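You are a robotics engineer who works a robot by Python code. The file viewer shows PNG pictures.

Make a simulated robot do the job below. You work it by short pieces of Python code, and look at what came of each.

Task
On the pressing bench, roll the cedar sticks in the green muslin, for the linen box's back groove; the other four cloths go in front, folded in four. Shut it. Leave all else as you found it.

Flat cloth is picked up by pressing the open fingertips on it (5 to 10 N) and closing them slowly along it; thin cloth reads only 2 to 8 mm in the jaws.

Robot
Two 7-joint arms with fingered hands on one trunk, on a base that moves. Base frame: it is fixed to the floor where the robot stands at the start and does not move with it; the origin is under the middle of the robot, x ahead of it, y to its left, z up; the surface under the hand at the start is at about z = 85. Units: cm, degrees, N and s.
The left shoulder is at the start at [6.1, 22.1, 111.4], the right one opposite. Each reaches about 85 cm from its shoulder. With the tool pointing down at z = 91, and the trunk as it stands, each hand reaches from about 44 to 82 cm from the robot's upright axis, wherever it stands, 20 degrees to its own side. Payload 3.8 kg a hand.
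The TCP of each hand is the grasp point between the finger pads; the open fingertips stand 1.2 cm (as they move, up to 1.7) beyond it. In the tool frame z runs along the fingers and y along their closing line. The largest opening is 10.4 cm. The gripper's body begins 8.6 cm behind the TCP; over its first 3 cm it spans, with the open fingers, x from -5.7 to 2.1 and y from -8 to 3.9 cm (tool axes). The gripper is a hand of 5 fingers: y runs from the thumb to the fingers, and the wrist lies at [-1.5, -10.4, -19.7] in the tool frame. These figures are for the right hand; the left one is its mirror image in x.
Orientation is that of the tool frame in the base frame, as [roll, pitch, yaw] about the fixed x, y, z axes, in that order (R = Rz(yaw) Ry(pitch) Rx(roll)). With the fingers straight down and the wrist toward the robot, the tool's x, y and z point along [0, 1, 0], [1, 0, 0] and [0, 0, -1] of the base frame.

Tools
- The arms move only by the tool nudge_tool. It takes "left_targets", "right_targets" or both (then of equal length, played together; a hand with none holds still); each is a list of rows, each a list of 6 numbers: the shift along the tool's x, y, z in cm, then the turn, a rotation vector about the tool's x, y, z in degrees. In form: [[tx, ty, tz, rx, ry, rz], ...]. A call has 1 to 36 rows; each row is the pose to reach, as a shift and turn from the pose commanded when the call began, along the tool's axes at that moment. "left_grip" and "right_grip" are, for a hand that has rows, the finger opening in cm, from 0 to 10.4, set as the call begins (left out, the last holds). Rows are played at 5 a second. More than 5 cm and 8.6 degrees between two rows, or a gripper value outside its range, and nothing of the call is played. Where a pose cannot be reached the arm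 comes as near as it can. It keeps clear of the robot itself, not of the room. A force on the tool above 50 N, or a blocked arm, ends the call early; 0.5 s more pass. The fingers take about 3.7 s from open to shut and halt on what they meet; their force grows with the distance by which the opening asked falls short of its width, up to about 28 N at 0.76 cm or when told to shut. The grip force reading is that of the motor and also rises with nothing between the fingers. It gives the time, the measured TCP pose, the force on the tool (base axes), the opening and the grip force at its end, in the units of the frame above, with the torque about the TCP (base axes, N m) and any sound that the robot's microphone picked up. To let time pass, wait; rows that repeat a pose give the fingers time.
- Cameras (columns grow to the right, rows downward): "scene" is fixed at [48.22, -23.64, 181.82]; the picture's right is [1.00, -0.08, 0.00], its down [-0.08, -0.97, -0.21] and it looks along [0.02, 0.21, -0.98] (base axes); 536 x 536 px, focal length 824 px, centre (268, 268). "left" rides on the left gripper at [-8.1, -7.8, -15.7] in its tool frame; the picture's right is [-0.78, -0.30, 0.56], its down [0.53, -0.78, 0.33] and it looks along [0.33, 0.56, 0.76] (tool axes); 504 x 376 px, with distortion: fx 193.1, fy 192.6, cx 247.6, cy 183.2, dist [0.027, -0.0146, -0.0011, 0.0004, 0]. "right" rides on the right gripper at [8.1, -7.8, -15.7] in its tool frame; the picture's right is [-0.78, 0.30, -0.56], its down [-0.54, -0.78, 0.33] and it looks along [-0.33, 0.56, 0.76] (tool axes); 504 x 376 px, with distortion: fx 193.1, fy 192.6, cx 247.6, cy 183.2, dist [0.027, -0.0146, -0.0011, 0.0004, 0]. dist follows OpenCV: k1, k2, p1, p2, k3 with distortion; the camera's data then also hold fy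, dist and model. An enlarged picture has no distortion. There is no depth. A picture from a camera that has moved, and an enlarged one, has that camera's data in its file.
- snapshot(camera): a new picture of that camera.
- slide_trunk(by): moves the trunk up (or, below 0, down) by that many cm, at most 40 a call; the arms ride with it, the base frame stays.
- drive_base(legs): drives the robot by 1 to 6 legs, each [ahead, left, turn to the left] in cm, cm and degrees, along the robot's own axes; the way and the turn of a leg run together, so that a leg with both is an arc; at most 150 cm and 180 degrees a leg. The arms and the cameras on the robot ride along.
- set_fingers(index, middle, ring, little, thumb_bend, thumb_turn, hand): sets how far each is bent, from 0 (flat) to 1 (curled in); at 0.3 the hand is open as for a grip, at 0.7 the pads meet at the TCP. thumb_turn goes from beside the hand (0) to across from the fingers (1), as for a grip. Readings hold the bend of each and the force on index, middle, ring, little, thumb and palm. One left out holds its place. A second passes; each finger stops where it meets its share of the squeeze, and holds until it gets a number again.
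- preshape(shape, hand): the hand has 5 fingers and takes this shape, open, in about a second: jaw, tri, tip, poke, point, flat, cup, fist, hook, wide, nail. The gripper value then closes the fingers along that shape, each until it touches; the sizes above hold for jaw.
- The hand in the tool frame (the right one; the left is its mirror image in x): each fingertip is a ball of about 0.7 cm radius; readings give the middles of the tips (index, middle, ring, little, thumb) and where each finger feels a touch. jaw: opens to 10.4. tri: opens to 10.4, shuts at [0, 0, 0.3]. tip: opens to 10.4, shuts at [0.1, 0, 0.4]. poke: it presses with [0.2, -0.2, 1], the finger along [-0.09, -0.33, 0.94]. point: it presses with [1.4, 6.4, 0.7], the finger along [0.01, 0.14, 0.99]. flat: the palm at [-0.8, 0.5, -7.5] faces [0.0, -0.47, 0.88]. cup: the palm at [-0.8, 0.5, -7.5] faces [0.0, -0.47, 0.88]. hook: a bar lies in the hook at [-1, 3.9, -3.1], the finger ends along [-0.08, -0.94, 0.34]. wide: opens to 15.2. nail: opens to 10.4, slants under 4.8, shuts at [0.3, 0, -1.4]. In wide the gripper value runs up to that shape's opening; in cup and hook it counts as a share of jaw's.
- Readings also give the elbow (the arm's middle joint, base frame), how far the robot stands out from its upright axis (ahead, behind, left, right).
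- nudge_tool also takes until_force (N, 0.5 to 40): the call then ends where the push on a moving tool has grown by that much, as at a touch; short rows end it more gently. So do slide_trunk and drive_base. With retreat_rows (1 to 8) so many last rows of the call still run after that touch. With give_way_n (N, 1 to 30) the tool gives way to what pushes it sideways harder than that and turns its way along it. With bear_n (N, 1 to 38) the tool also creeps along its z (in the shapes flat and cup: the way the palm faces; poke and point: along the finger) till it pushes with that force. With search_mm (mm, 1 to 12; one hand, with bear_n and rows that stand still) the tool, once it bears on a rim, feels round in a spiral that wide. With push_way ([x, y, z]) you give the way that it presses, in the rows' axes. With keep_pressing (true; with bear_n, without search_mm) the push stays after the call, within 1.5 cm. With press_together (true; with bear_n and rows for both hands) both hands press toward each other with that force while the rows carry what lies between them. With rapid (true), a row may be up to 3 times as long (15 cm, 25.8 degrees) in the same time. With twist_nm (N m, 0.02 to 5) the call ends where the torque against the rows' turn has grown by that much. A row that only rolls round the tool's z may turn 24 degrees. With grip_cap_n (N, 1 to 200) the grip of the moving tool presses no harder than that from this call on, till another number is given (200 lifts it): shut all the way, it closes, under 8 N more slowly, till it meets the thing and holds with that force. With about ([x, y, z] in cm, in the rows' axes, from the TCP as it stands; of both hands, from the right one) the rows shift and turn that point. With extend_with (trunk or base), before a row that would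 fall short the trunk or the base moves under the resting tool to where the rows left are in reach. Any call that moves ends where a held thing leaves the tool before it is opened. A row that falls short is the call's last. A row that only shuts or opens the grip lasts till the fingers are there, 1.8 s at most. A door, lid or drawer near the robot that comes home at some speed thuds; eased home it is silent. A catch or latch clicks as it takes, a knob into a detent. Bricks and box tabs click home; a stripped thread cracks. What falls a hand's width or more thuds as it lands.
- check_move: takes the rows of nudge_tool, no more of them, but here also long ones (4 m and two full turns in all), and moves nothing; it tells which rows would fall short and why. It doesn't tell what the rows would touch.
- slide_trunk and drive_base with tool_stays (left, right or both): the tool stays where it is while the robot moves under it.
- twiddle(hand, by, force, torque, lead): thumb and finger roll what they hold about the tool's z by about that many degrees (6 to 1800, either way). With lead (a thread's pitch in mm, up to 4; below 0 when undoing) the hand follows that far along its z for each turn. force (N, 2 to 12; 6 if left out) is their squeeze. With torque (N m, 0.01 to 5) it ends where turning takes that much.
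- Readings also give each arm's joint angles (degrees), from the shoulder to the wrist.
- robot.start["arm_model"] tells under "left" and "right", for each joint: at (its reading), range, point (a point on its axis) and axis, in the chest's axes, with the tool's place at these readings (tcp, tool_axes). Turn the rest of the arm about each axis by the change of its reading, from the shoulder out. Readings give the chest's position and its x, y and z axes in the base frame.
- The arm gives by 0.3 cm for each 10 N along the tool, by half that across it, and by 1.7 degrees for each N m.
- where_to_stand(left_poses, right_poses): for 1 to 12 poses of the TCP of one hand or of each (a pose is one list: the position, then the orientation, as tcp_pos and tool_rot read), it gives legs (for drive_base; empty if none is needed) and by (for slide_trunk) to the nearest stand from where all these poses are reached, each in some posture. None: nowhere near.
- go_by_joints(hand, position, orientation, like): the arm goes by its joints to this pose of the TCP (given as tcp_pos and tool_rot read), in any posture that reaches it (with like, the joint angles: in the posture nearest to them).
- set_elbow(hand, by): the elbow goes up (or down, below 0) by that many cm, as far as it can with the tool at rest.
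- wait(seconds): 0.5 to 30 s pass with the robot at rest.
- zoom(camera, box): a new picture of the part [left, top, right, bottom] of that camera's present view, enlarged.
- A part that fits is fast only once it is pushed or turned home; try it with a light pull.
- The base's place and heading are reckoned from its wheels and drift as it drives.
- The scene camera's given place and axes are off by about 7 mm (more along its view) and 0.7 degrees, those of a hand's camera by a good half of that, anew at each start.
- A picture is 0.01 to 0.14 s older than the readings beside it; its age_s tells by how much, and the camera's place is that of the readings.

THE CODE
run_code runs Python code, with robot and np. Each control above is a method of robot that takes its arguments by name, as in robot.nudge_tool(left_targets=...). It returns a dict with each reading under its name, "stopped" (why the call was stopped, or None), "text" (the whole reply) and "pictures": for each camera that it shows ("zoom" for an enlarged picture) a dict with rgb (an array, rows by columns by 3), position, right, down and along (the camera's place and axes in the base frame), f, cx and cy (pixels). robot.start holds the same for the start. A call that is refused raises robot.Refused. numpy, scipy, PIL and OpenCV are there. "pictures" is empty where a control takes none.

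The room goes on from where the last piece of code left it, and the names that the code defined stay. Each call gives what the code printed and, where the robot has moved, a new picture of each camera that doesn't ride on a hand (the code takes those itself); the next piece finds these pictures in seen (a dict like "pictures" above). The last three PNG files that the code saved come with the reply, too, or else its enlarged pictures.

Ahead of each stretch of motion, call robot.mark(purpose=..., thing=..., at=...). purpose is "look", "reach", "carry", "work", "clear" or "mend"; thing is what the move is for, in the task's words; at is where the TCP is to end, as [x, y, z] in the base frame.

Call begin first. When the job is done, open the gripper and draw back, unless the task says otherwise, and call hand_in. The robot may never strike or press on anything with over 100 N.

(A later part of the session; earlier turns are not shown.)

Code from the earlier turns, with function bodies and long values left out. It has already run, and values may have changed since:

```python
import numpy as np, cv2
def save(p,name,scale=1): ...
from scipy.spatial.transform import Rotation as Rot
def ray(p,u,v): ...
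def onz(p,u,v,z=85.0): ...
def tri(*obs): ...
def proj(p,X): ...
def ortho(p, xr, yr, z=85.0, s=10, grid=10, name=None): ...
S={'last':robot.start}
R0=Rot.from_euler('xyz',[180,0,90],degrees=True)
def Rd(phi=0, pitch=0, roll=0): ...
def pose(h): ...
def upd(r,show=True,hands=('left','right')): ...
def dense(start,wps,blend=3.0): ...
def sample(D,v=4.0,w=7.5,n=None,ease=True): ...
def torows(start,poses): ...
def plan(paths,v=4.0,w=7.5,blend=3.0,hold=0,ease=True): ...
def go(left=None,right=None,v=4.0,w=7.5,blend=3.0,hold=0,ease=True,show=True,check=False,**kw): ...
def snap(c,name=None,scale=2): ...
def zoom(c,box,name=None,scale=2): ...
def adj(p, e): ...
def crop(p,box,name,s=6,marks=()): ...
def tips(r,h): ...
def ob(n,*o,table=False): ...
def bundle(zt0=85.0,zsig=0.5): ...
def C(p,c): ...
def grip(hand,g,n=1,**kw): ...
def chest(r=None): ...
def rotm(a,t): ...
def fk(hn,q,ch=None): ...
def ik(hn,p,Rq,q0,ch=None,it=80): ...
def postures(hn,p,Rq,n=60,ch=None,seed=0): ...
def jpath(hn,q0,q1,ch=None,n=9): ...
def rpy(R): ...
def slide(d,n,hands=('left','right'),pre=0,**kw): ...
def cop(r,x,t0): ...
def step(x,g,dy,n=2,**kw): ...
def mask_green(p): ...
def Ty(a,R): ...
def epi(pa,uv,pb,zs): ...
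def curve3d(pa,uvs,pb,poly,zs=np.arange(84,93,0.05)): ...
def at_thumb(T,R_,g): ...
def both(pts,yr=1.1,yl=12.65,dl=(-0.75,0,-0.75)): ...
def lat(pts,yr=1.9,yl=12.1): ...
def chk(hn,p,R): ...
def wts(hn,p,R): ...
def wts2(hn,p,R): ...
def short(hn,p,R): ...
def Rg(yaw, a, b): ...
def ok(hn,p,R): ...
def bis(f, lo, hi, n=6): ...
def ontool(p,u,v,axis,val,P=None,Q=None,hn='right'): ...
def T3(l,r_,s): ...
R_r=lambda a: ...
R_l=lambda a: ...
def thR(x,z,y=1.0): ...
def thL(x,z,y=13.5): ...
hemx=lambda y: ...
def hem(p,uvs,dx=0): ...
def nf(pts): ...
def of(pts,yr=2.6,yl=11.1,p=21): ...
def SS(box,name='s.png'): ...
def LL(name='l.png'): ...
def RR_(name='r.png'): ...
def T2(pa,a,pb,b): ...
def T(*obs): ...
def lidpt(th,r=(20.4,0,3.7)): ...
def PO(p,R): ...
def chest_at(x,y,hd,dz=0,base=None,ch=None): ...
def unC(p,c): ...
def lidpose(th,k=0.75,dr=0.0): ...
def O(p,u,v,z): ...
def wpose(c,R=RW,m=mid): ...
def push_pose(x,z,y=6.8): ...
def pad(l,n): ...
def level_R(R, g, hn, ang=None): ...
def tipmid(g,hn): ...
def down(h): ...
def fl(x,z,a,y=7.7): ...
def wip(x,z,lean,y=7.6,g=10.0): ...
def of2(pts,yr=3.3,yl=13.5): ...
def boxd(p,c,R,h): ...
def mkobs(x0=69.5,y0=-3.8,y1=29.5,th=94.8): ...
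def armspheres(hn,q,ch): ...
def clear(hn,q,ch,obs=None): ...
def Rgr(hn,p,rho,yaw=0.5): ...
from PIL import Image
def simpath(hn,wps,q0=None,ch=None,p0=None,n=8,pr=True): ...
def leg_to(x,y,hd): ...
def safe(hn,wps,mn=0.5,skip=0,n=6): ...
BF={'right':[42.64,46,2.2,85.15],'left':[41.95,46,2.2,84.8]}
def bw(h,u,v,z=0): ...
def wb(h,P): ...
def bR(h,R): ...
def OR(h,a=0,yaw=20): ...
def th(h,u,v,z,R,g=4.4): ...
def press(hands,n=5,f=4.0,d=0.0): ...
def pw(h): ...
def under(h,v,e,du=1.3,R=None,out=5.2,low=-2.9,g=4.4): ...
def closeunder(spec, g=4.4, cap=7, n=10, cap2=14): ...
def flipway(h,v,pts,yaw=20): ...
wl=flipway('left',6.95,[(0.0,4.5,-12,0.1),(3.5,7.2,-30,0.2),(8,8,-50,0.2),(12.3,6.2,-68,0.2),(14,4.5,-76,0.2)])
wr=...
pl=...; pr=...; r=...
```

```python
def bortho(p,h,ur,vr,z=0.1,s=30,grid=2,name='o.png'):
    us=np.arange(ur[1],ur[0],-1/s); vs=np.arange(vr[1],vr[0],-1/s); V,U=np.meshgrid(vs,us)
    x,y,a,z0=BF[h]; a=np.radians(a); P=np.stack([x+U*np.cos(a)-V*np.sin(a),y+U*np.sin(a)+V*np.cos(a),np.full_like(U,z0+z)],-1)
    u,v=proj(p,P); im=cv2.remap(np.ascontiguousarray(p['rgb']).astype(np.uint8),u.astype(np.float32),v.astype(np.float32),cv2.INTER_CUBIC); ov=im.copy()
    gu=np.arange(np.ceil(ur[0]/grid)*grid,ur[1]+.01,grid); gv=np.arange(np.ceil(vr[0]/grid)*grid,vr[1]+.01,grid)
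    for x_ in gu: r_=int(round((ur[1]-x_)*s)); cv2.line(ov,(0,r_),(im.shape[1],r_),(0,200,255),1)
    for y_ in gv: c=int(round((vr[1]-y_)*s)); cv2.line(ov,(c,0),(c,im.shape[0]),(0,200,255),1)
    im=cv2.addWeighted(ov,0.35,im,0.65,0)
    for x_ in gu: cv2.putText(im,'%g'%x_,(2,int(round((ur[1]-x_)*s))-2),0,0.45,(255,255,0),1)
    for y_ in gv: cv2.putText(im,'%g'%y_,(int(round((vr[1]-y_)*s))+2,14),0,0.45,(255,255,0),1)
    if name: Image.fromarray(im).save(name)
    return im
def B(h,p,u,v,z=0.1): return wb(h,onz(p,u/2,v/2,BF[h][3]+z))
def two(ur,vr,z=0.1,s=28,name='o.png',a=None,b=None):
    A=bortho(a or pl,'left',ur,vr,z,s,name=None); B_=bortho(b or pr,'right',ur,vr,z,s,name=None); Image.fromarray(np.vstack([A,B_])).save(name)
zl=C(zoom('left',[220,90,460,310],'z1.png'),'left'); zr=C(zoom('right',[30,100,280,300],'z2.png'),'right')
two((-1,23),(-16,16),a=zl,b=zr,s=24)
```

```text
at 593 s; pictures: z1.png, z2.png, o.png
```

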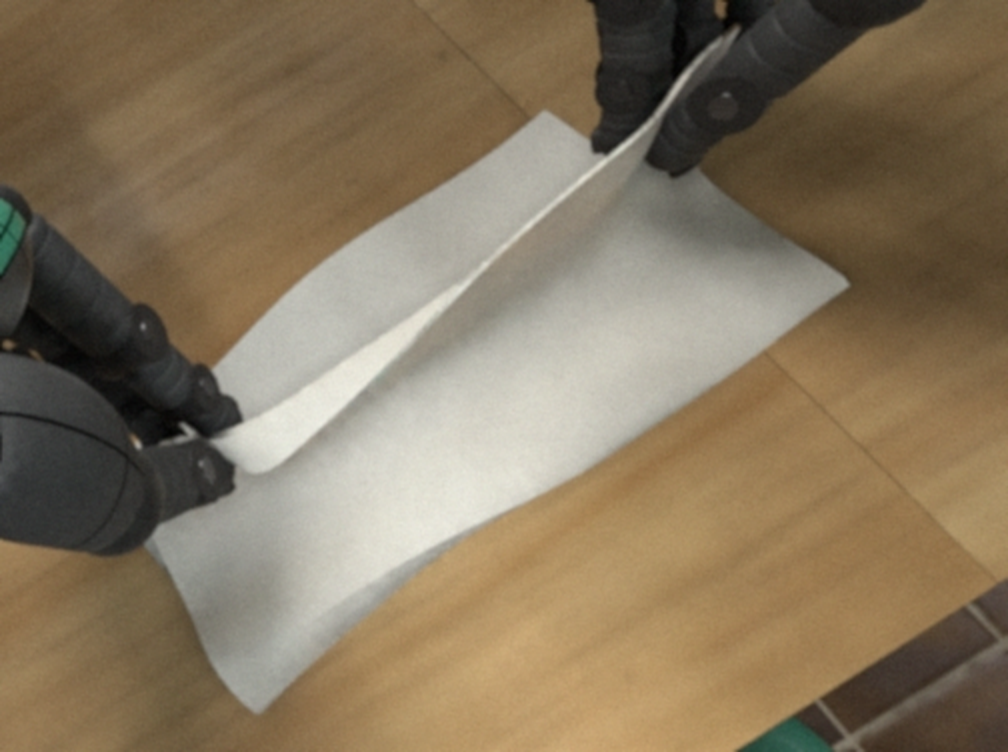

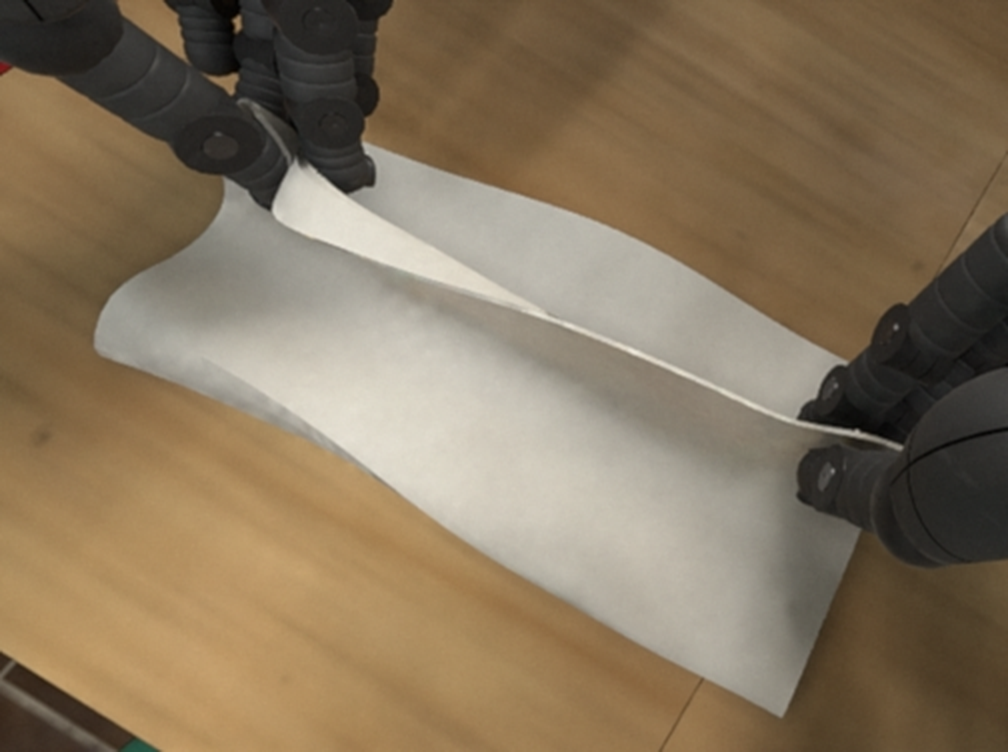

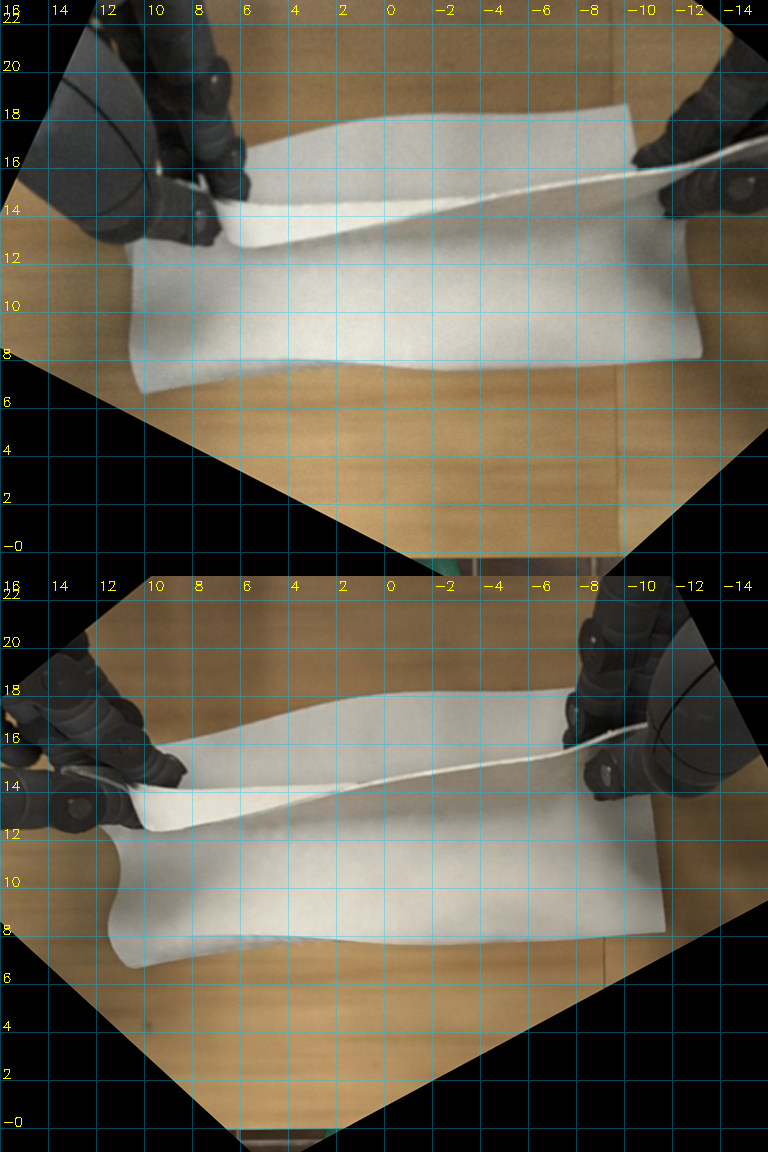

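```python
wl=[(bw('left',14.7,8.3,1.9),OR('left',-86))]; wr=[(bw('right',16.4,-7.5,1.9),OR('right',-86))]
r=go(left=wl,right=wr,v=1.2,w=4)
def openstill(hands,g,n=4,extra=None,**kw):
    a={}
    for h in hands:
        P,Q=pose(h); d=Q.apply([0,g/2,0])+(0 if extra is None else np.array(extra[h] if isinstance(extra,dict) else extra))
        a[h+'_targets']=[list(map(float,Q.inv().apply(d*(i+1)/n)))+[0,0,0] for i in range(n)]; a[h+'_grip']=g
    return upd(robot.nudge_tool(**a,**kw),True,hands)
robot.mark(purpose='clear',thing='white cloth',at=list(map(float,bw('right',17,-7.5,6))))
r=openstill(('left','right'),2.4,4,extra=[0,0,1.0])
r=slide([0.8,0,4.0],3)
pl=LL(); pr=RR_(); two((-1,23),(-16,16),s=24)
```

```text
t 594.1 stopped: None
  left [56.02 54.94 86.75] [-155.3   19.7   91. ] F [ 0.3 -1.3  0.4] gap 0.0 gf 9.6 ff [0.0, 0.0, 0.1, 0.1, 0.0, 0.0]
  right [58.79 39.08 86.84] [-155.2  -19.9   93.4] F [0.1 1.1 1.9] gap 0.0 gf 4.8 ff [0.0, 0.1, 0.0, 0.0, 0.0, 0.0]
  >> left joints allow a turn about the tool's z of: [80.0, -90.0]
  >> right joints allow a turn about the tool's z of: [90.0, -70.0]
t 595.4 stopped: None
  left [57.1  54.79 87.36] [-155.4   19.5   90.9] F [-0.2 -0.6  3.5] gap 2.35 gf 0.1 ff [0.0, 0.0, 0.1, 0.0, 0.0, 0.0]
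  right [59.75 39.35 87.56] [-155.5  -19.9   93.5] F [-1.8  0.   5.3] gap 2.72 gf 0.1 ff [0.0, 0.0, 3.0, 0.1, 0.0, 0.0]
  >> left joints allow a turn about the tool's z of: [70.0, -80.0]
  >> right joints allow a turn about the tool's z of: [80.0, -70.0]
t 596.6 stopped: None
  left [58.01 54.82 91.27] [-155.3   19.5   90.9] F [ 0.1 -0.4  0.2] gap 2.38 gf 0.1 ff [0.0, 0.1, 0.0, 0.0, 0.1, 0.0]
  right [60.61 39.42 91.33] [-155.2  -20.    93.4] F [0.2 0.4 0.1] gap 2.55 gf 0.1 ff [0.0, 0.1, 0.0, 0.1, 0.0, 0.0]
  >> left joints allow a turn about the tool's z of: [70.0, -80.0]
  >> right joints allow a turn about the tool's z of: [80.0, -70.0]
   torque left [0.05, 0.02, 0.01] None
   torque right [-0.07, 0.0, 0.01] None
at 597 s; pictures: scene, l.png, r.png, o.png
```

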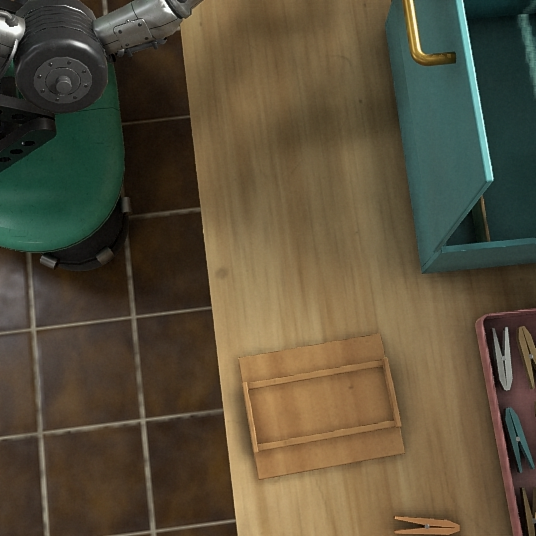

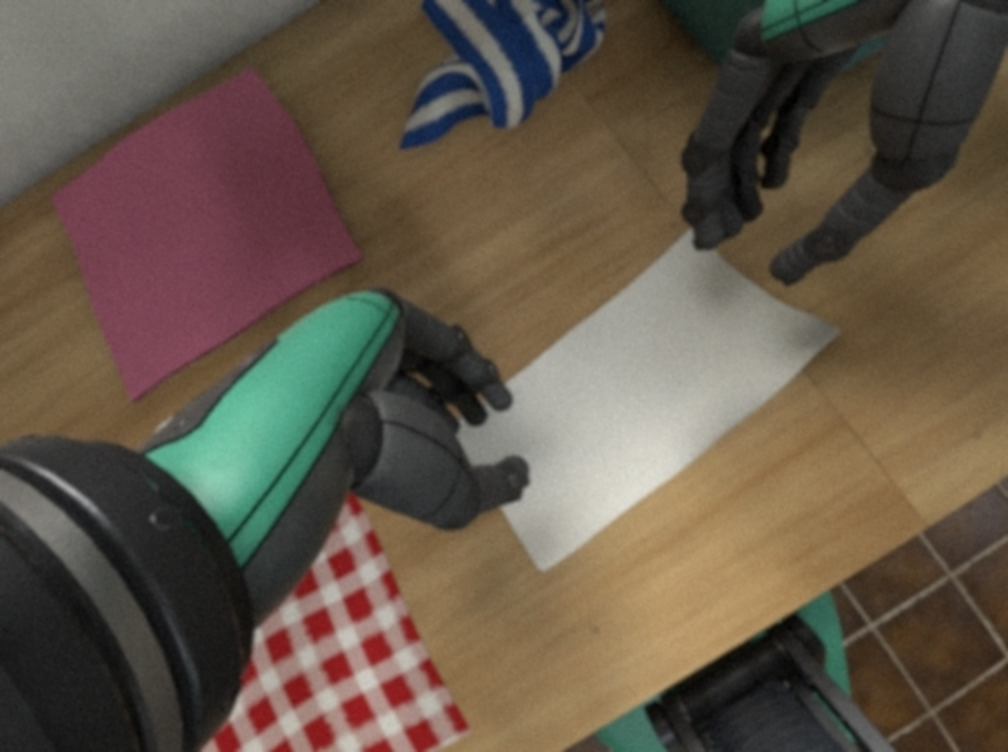

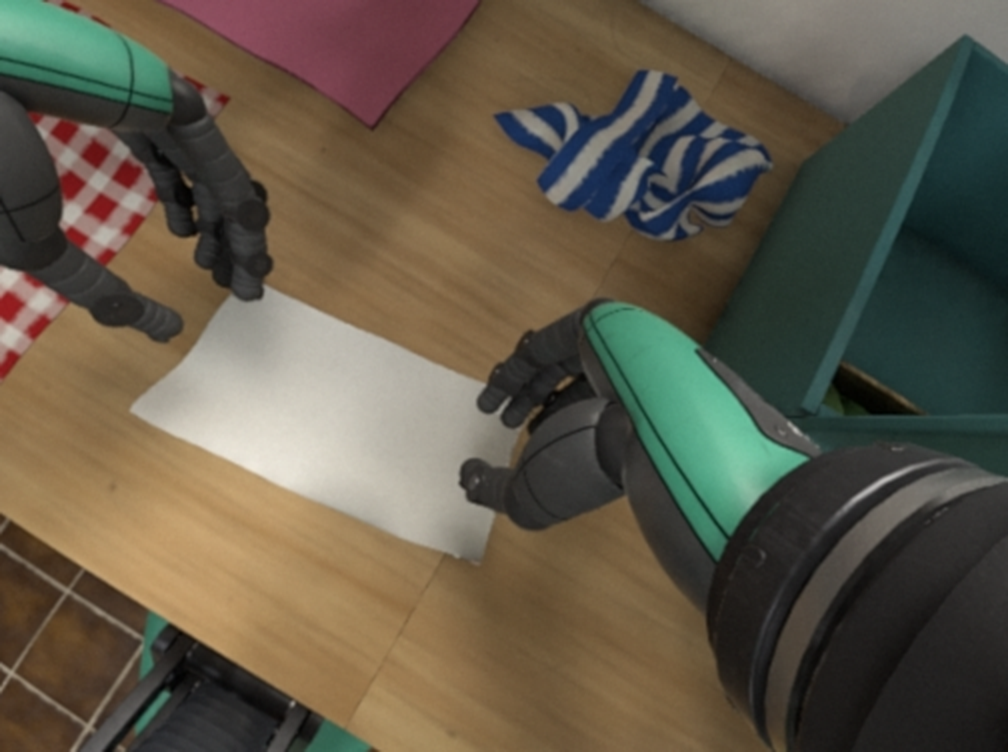

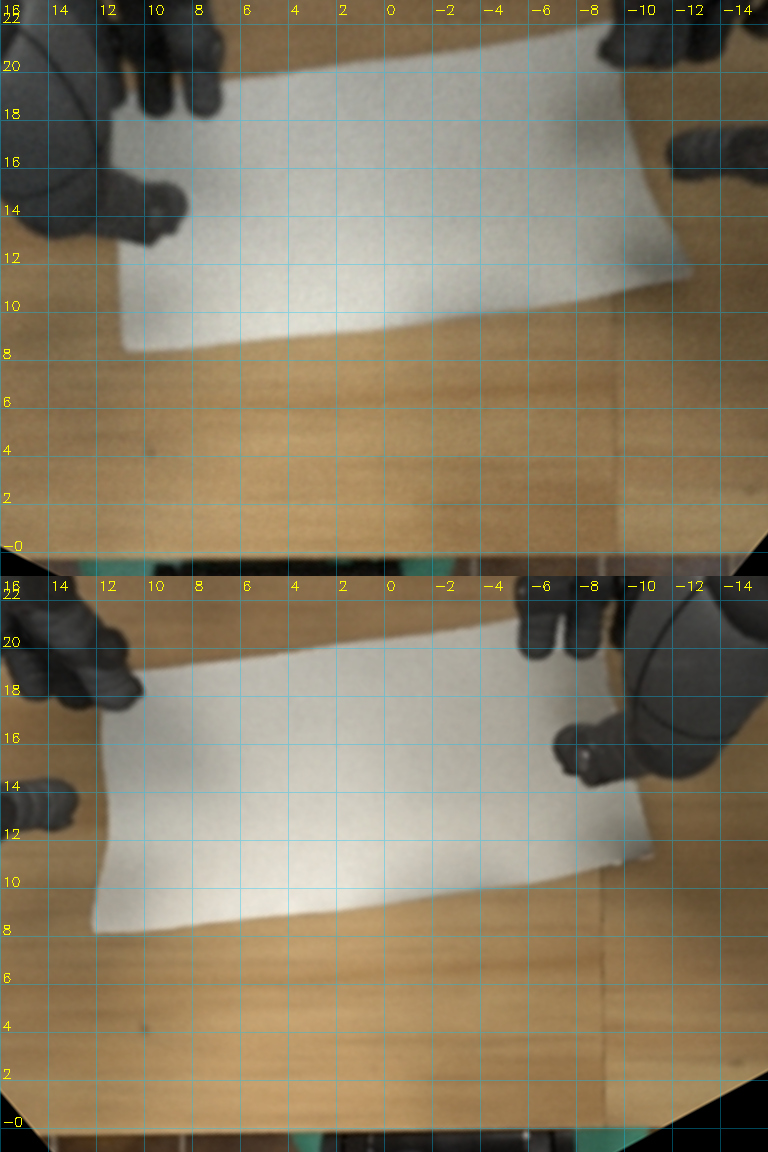

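```python
zl=C(zoom('left',[320,100,430,190],'z1.png'),'left'); zr=C(zoom('right',[55,130,165,230],'z2.png'),'right')
def TD(h,yaw,lean=3.5,pitch=0):
    s=1 if h=='left' else -1
    return bR(h,Rot.from_euler('z',yaw,degrees=True)*Rot.from_euler('y',-pitch,degrees=True)*Rot.from_euler('x',-s*lean,degrees=True)*R0)
h='left'
way=[(bw(h,15.2,0.7,4),TD(h,-82)),(bw(h,15.2,0.7,1.3),TD(h,-82)),(bw(h,13,3,1.3),TD(h,-41)),(bw(h,7.8,5,1.3),TD(h,0)),th(h,-5,4,1,OR(h,0,0)),th(h,-1.3,4,-3,OR(h,0,0)),(bw(h,8,4,8),OR(h,-50,0)),(bw(h,16,4,3),OR(h,-85,0))]
simpath(h,way); r=go(left=way,check=True)
```

```text
[56.9 47.3 88.8] [ 60.  11. -46.  67.  72. -79. -46.] 0.0 [ 29.  74. 104.] (11.1, 'flange', 'bench')
[56.9 47.3 86.1] [ 58.  11. -47.  64.  71. -77. -49.] 0.0 [ 29.  73. 103.] (8.4, 'flange', 'bench')
[54.6 49.5 86.1] [ 45.  22. -46.  94.  43. -69.   5.] 0.0 [23. 78. 99.] (8.4, 'flange', 'bench')
[49.4 51.3 86.1] [ 33.  20. -47. 112.   9. -88.  51.] 0.0 [19. 77. 95.] (8.4, 'flange', 'bench')
[37.8 49.9 88.6] [ 12.  33. -79. 119. -86. -79.  94.] 0.0 [ 7. 82. 93.] (14.2, 'flange', 'bench')
[41.5 50.  84.6] [ 15.  30. -77. 109. -85. -76. 101.] 0.01 [ 9. 81. 93.] (10.1, 'flange', 'bench')
[49.6 50.3 92.8] [ 33.  15. -47. 120.  -5. -94.  47.] 0.0 [19. 75. 94.] (14.0, 'flange', 'bench')
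[57.6 50.6 87.8] [ 54.  -1. -35.  68.  19. -99.  32.] 0.0 [ 28.  68. 101.] (11.6, 'flange', 'bench')
43 rows: every row is in reach
left fingertips at the last pose, as now bent (base frame): [[59.1, 50.1, 86.7], [59.1, 51.8, 86.7], [59.2, 53.5, 86.9], [59.8, 54.9, 88.0], [55.6, 50.5, 88.4]]
at 597 s; pictures: scene, z1.png, z2.png
```

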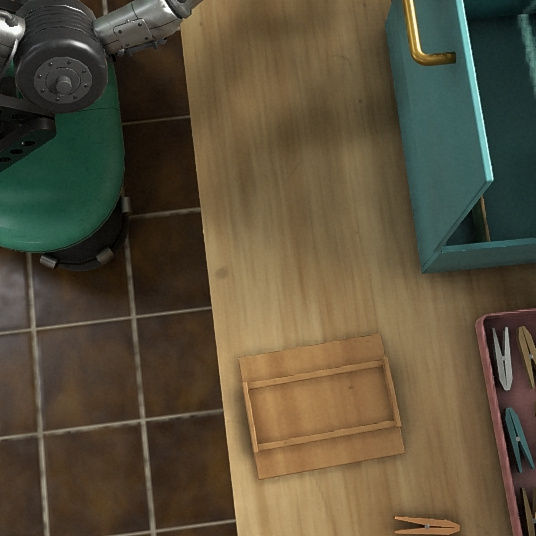

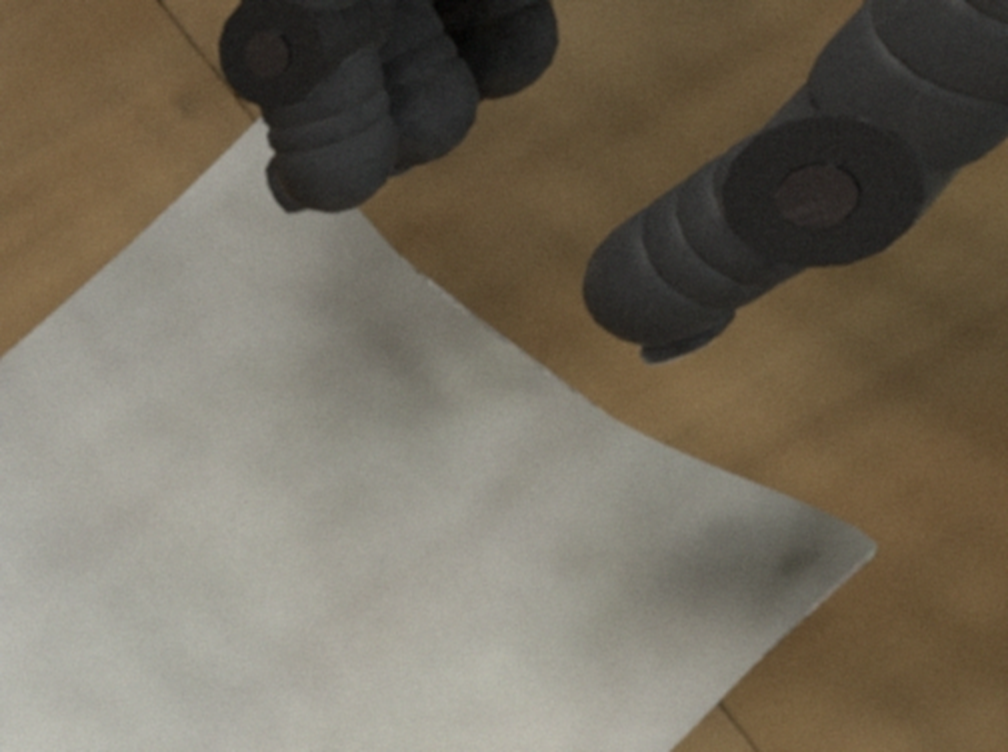

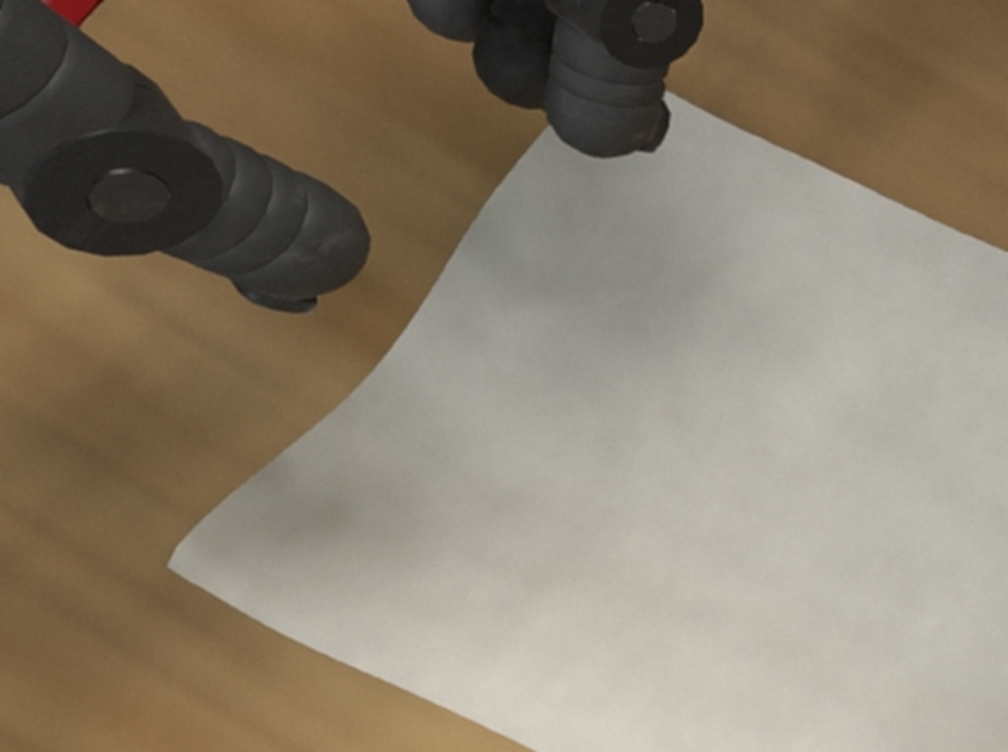

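```python
h='left'
robot.mark(purpose='reach',thing='white cloth',at=list(map(float,bw(h,14.5,0.9,1.3))))
wl=[(bw(h,15.5,5,6),TD(h,-45,8,-8)),(bw(h,14.5,0.9,4.2),TD(h,-82)),(bw(h,14.5,0.9,2.3),TD(h,-82))]
wr=[(bw('right',14,-16,11),OR('right',-65)),(bw('right',8,-22,13),bR('right',Rd(55,25)))]
r=go(left=wl,right=wr,check=True)
if 'short' not in r['text']:
    r=go(left=wl,right=wr,left_grip=10.2)
    robot.mark(purpose='work',thing='white cloth',at=list(map(float,bw(h,7.2,4.5,1.3))))
    r=slide([0,0,-1.6],4,(h,),until_force=3)
    print(wb(h,tips(r,h)))
    pl=LL(); pr=RR_()
```

```text
13 rows: every row is in reach
left fingertips at the last pose, as now bent (base frame): [[55.9, 45.5, 86.8], [57.5, 45.8, 86.7], [59.2, 46.0, 86.9], [60.7, 46.1, 88.1], [55.8, 49.4, 86.8]]
right fingertips at the last pose, as now bent (base frame): [[51.4, 26.2, 98.3], [52.9, 25.3, 98.3], [54.2, 24.4, 98.6], [55.2, 23.2, 99.8], [50.0, 22.9, 96.7]]
t 599.6 stopped: None
  left [56.18 47.48 87.08] [179.9   3.8   9.9] F [ 0.4 -0.3  0.2] gap 9.86 gf 0.0 ff [0.0, 0.0, 0.1, 0.1, 0.0, 0.0]
  right [50.94 24.25 97.86] [154.8   0.2 147.1] F [-0.1  0.6  0.4] gap 2.52 gf 0.0 ff [0.0, 0.0, 0.0, 0.0, 0.1, 0.1]
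  >> left joints allow a turn about the tool's z of: [40.0, -150.0]
  >> right joints allow a turn about the tool's z of: [110.0, -160.0]
t 601.0 stopped: stopped in row 4 (left hand): the force on the tool changed by as much as was asked; the commanded pose now lies on the row's line, as far along as the tool got
  left [56.22 47.4  86.23] [179.7   3.8  10. ] F [ 0.3 -0.3  1.1] gap 9.86 gf 0.1 ff [0.1, 0.1, 0.0, 0.0, 0.0, 0.0]
  >> left joints allow a turn about the tool's z of: [40.0, -150.0]
  >> stopped in row 4 (left hand): the force on the tool changed by as much as was asked; the commanded pose now lies on the row's line, as far along as the tool got
   torque left [0.02, 0.03, -0.02] None
[[14.65 -5.04  1.13]
 [16.31 -4.75  1.03]
 [18.15 -4.66  1.23]
 [19.62 -4.2   3.07]
 [13.66  6.48  1.19]]
at 601 s; pictures: scene, l.png, r.png
```

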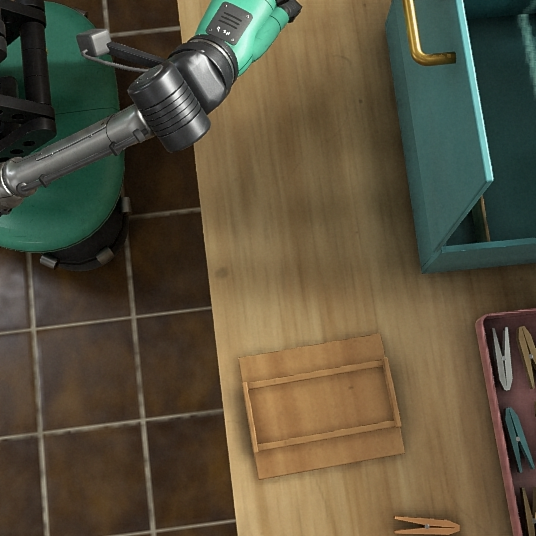

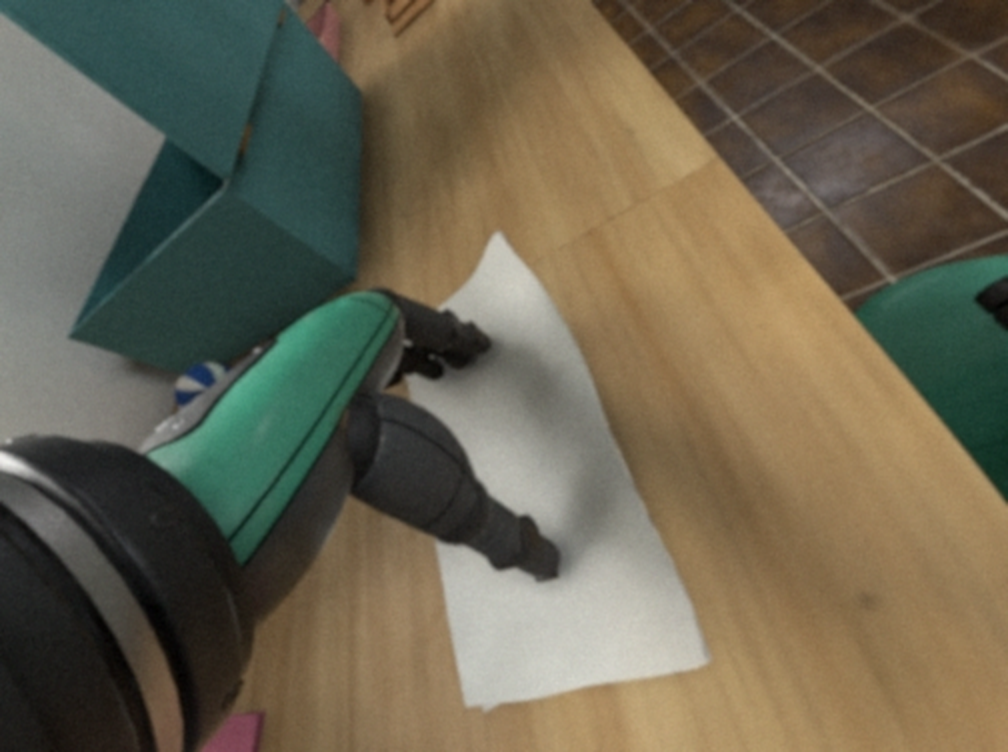

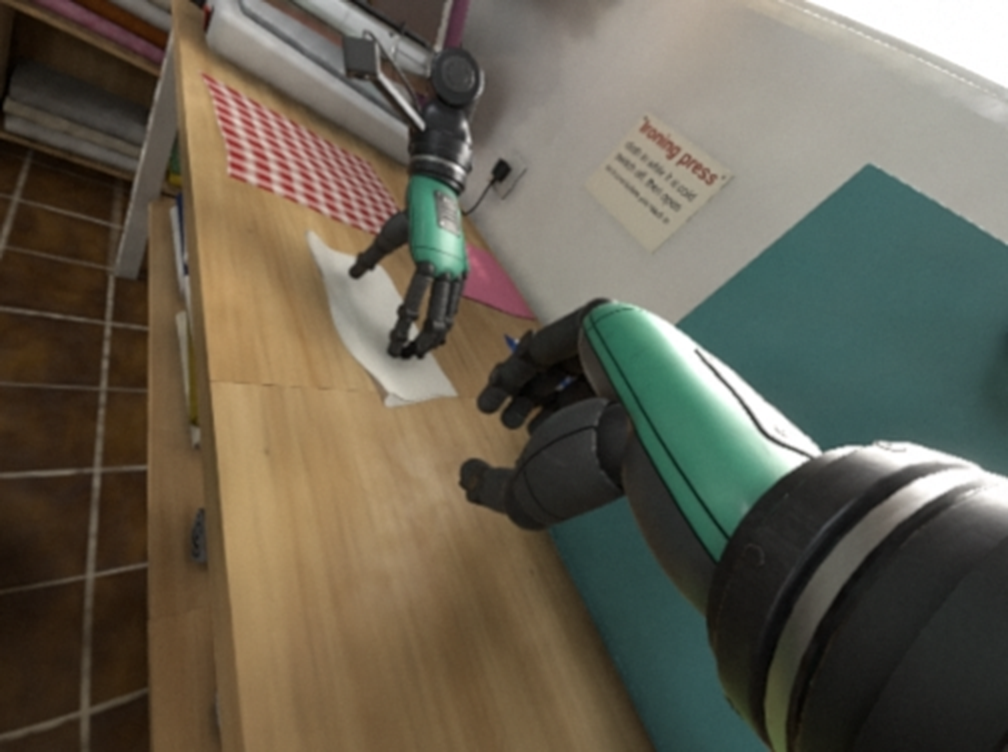

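```python
z=wb(h,pose(h)[0])[2]-0.15
r=press((h,),3,5)
z=wb(h,pose(h)[0])[2]
r=go(left=[(bw(h,13.3,2.0,z),TD(h,-55))],w=4,v=1.5,bear_n=5,push_way=[0,0,1])
print(wb(h,tips(r,h)))
pl=LL(); zr=C(zoom('right',[110,100,260,230],'z2.png'),'right')
```

```text
t 601.8 stopped: None
  left [56.2 47.4 86.2] [179.5   3.7  10.1] F [1.  0.2 3.2] gap 9.83 gf 0.1 ff [0.1, 0.1, 0.0, 0.0, 0.1, 0.1]
  >> left joints allow a turn about the tool's z of: [40.0, -170.0]
t 603.8 stopped: None
  left [54.99 48.43 86.18] [179.3   3.3  37. ] F [ 0.  -1.6  5.1] gap 9.83 gf 0.1 ff [0.0, 0.0, 0.0, 0.1, 0.0, 0.0]
  >> left joints allow a turn about the tool's z of: [80.0, -120.0]
[[16.13 -3.26  1.12]
 [17.47 -2.24  1.03]
 [19.07 -1.34  1.25]
 [20.15 -0.25  3.1 ]
 [10.01  6.55  1.1 ]]
at 604 s; pictures: scene, l.png, z2.png
```

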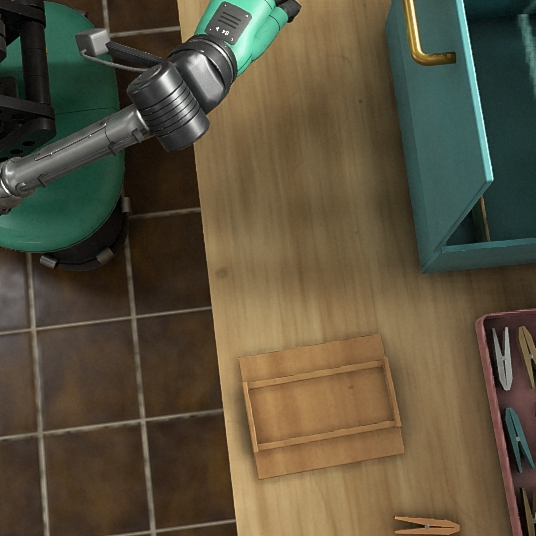

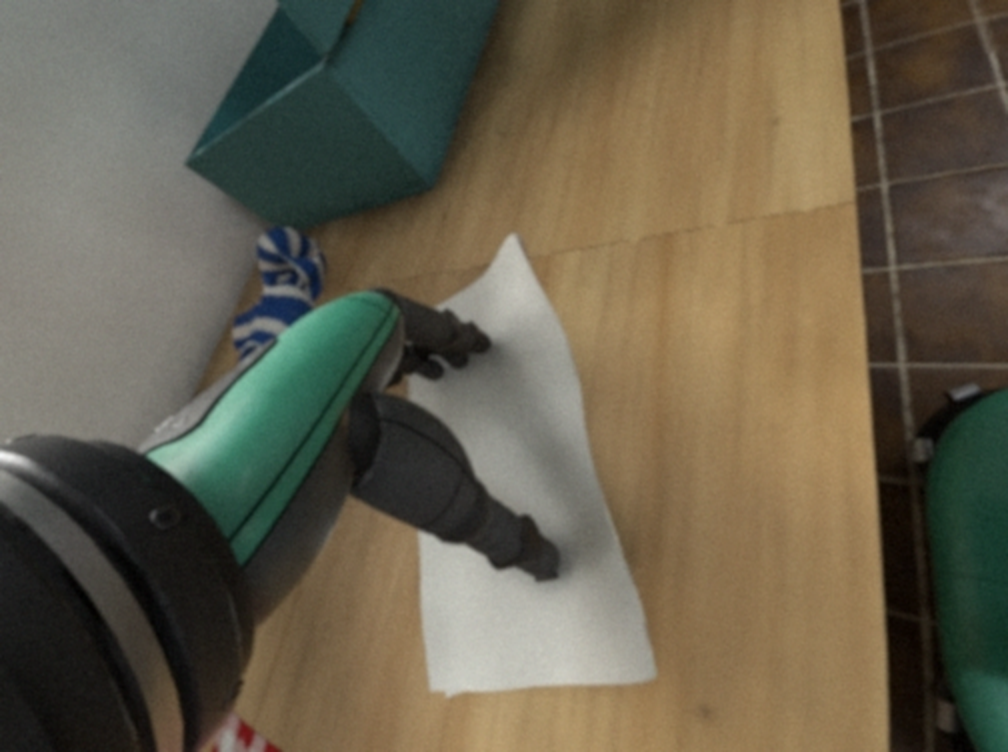

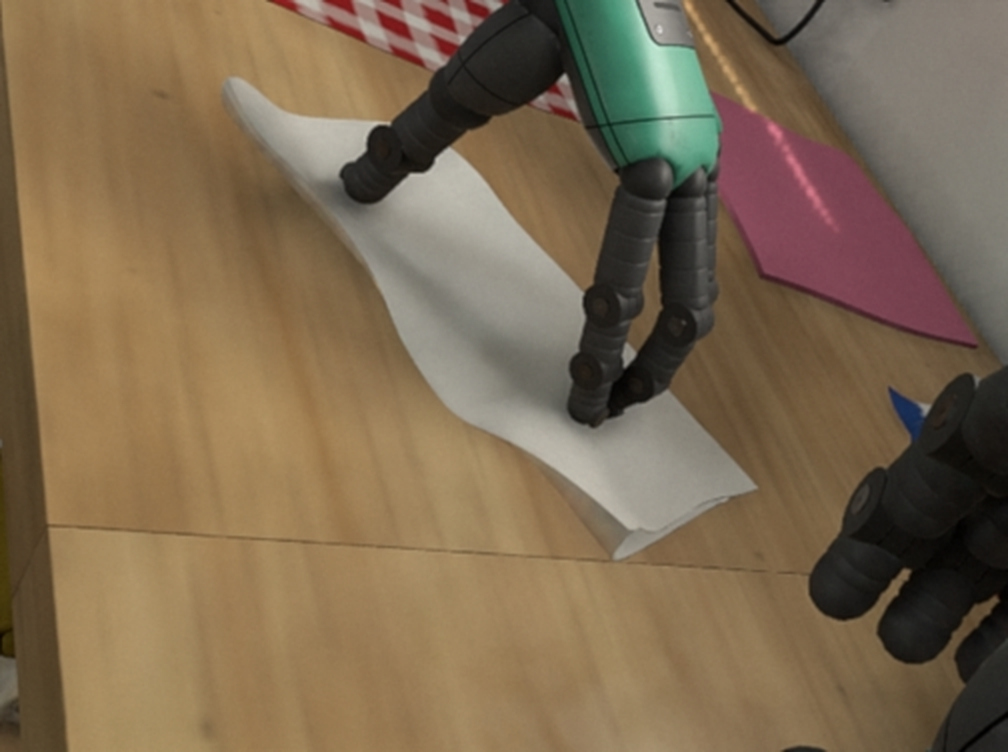

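```python
r=go(left=[(bw(h,12.5,3.5,z),TD(h,-15)),(bw(h,11.5,4.3,z),TD(h,8))],w=5,v=1.5,bear_n=5,push_way=[0,0,1])
print(wb(h,tips(r,h)))
pl=LL(); zr=C(zoom('right',[90,80,260,230],'z2.png'),'right'); two((-3,27),(-10,18),s=20,b=zr)
```

```text
t 607.1 stopped: None
  left [53.09 50.72 86.18] [179.7   2.9 100.3] F [ 0.8 -1.8  5.2] gap 10.25 gf 0.0 ff [0.0, 0.0, 0.0, 0.0, 0.0, 0.0]
  >> left joints allow a turn about the tool's z of: [170.0, -50.0]
[[17.4   4.46  1.07]
 [17.09  6.12  1.  ]
 [17.    7.95  1.23]
 [16.53  9.39  3.09]
 [ 5.88  3.41  1.14]]
at 607 s; pictures: scene, l.png, z2.png, o.png
```

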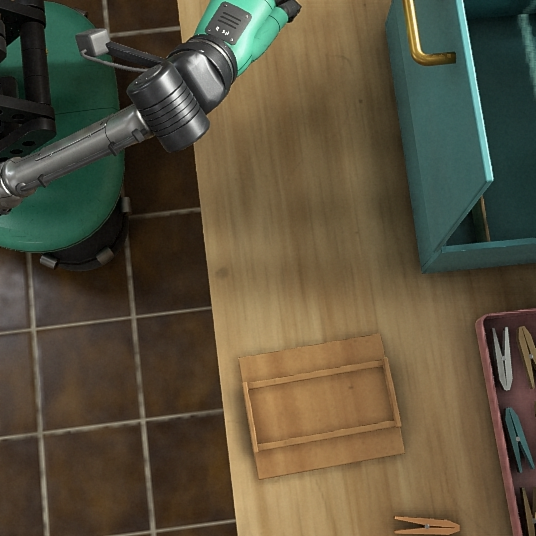

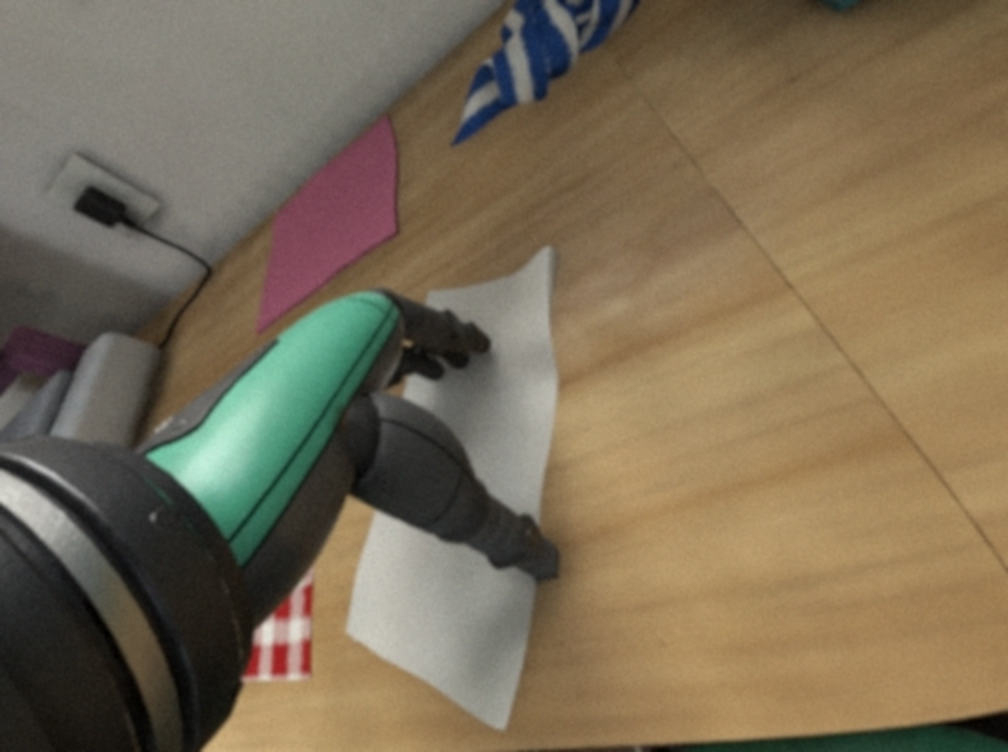

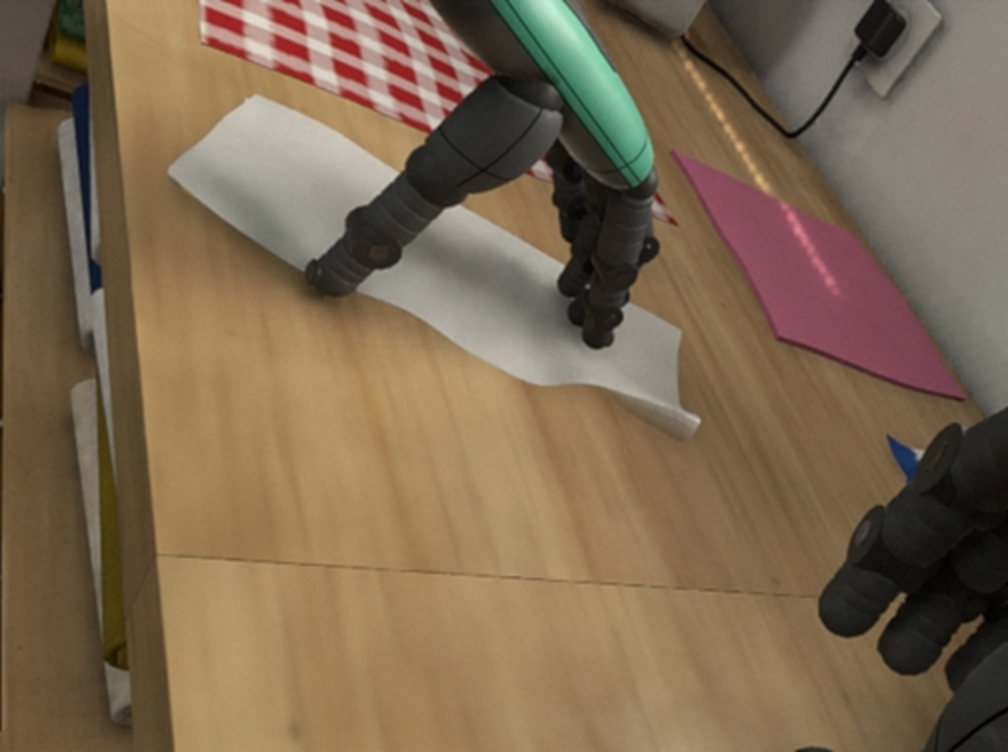

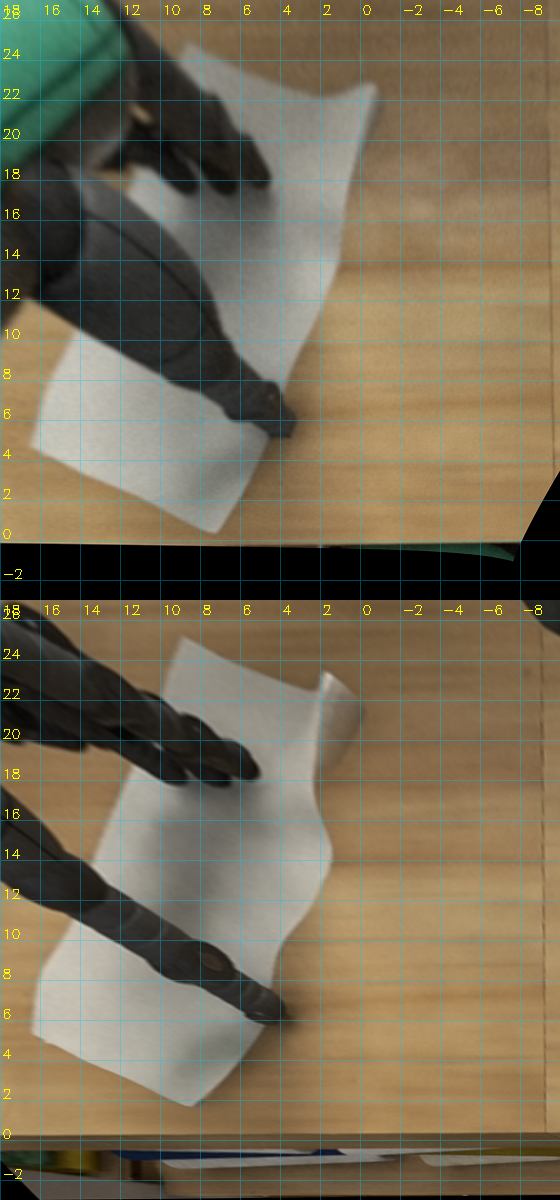

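```python
robot.mark(purpose='mend',thing='white cloth',at=list(map(float,bw(h,7.0,4.5,1.3))))
Ra=TD(h,-22,3.5,2.2)
r=go(left=[(bw(h,11.5,4.6,3.4),TD(h,5)),(bw(h,11.8,7.0,3.4),Ra),(bw(h,11.8,7.0,1.55),Ra)],v=2,blend=1)
r=press((h,),4,6); print(wb(h,tips(r,h)),r['left_wrist_torque'])
z=wb(h,pose(h)[0])[2]
r=go(left=[(bw(h,10.6,4.6,z),TD(h,4,3.5,2.2)),(bw(h,7.0,4.5,z),TD(h,3,3.5,2.2))],w=4,v=1.2,blend=1.5,bear_n=6,push_way=[0,0,1])
print(wb(h,tips(r,h)),r['left_wrist_torque'])
pl=LL(); zr=C(zoom('right',[60,80,240,240],'z2.png'),'right'); two((-5,23),(-8,18),s=20,b=zr)
```

```text
t 609.0 stopped: None
  left [53.19 53.59 86.14] [178.5   3.7  70.2] F [1.  0.1 2.3] gap 10.25 gf 0.0 ff [0.0, 0.0, 0.1, 0.1, 0.1, 0.0]
  >> left joints allow a turn about the tool's z of: [180.0, -90.0]
t 610.3 stopped: None
  left [53.17 53.58 86.09] [178.5   3.6  70.1] F [0.1 0.3 4.5] gap 9.72 gf 0.1 ff [0.0, 0.0, 0.1, 0.0, 0.0, 0.0]
  >> left joints allow a turn about the tool's z of: [180.0, -90.0]
[[16.88  4.33  1.11]
 [17.56  5.89  0.98]
 [18.29  7.55  1.23]
 [18.58  9.07  3.07]
 [ 6.24  9.31  0.97]] [0.06, 0.05, -0.04]
t 613.0 stopped: None
  left [48.64 50.73 86.23] [178.3   3.7  95.5] F [ 2.8 -1.1  8.5] gap 9.27 gf 0.0 ff [0.0, 0.0, 0.0, 0.1, 0.0, 0.1]
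  >> left joints allow a turn about the tool's z of: [230.0, -50.0]
[[12.95  4.15  1.28]
 [12.82  5.86  1.14]
 [12.84  7.66  1.38]
 [12.45  9.16  3.22]
 [ 1.86  3.85  1.14]] [-0.02, 0.54, 0.08]
at 614 s; pictures: scene, l.png, z2.png, o.png
```

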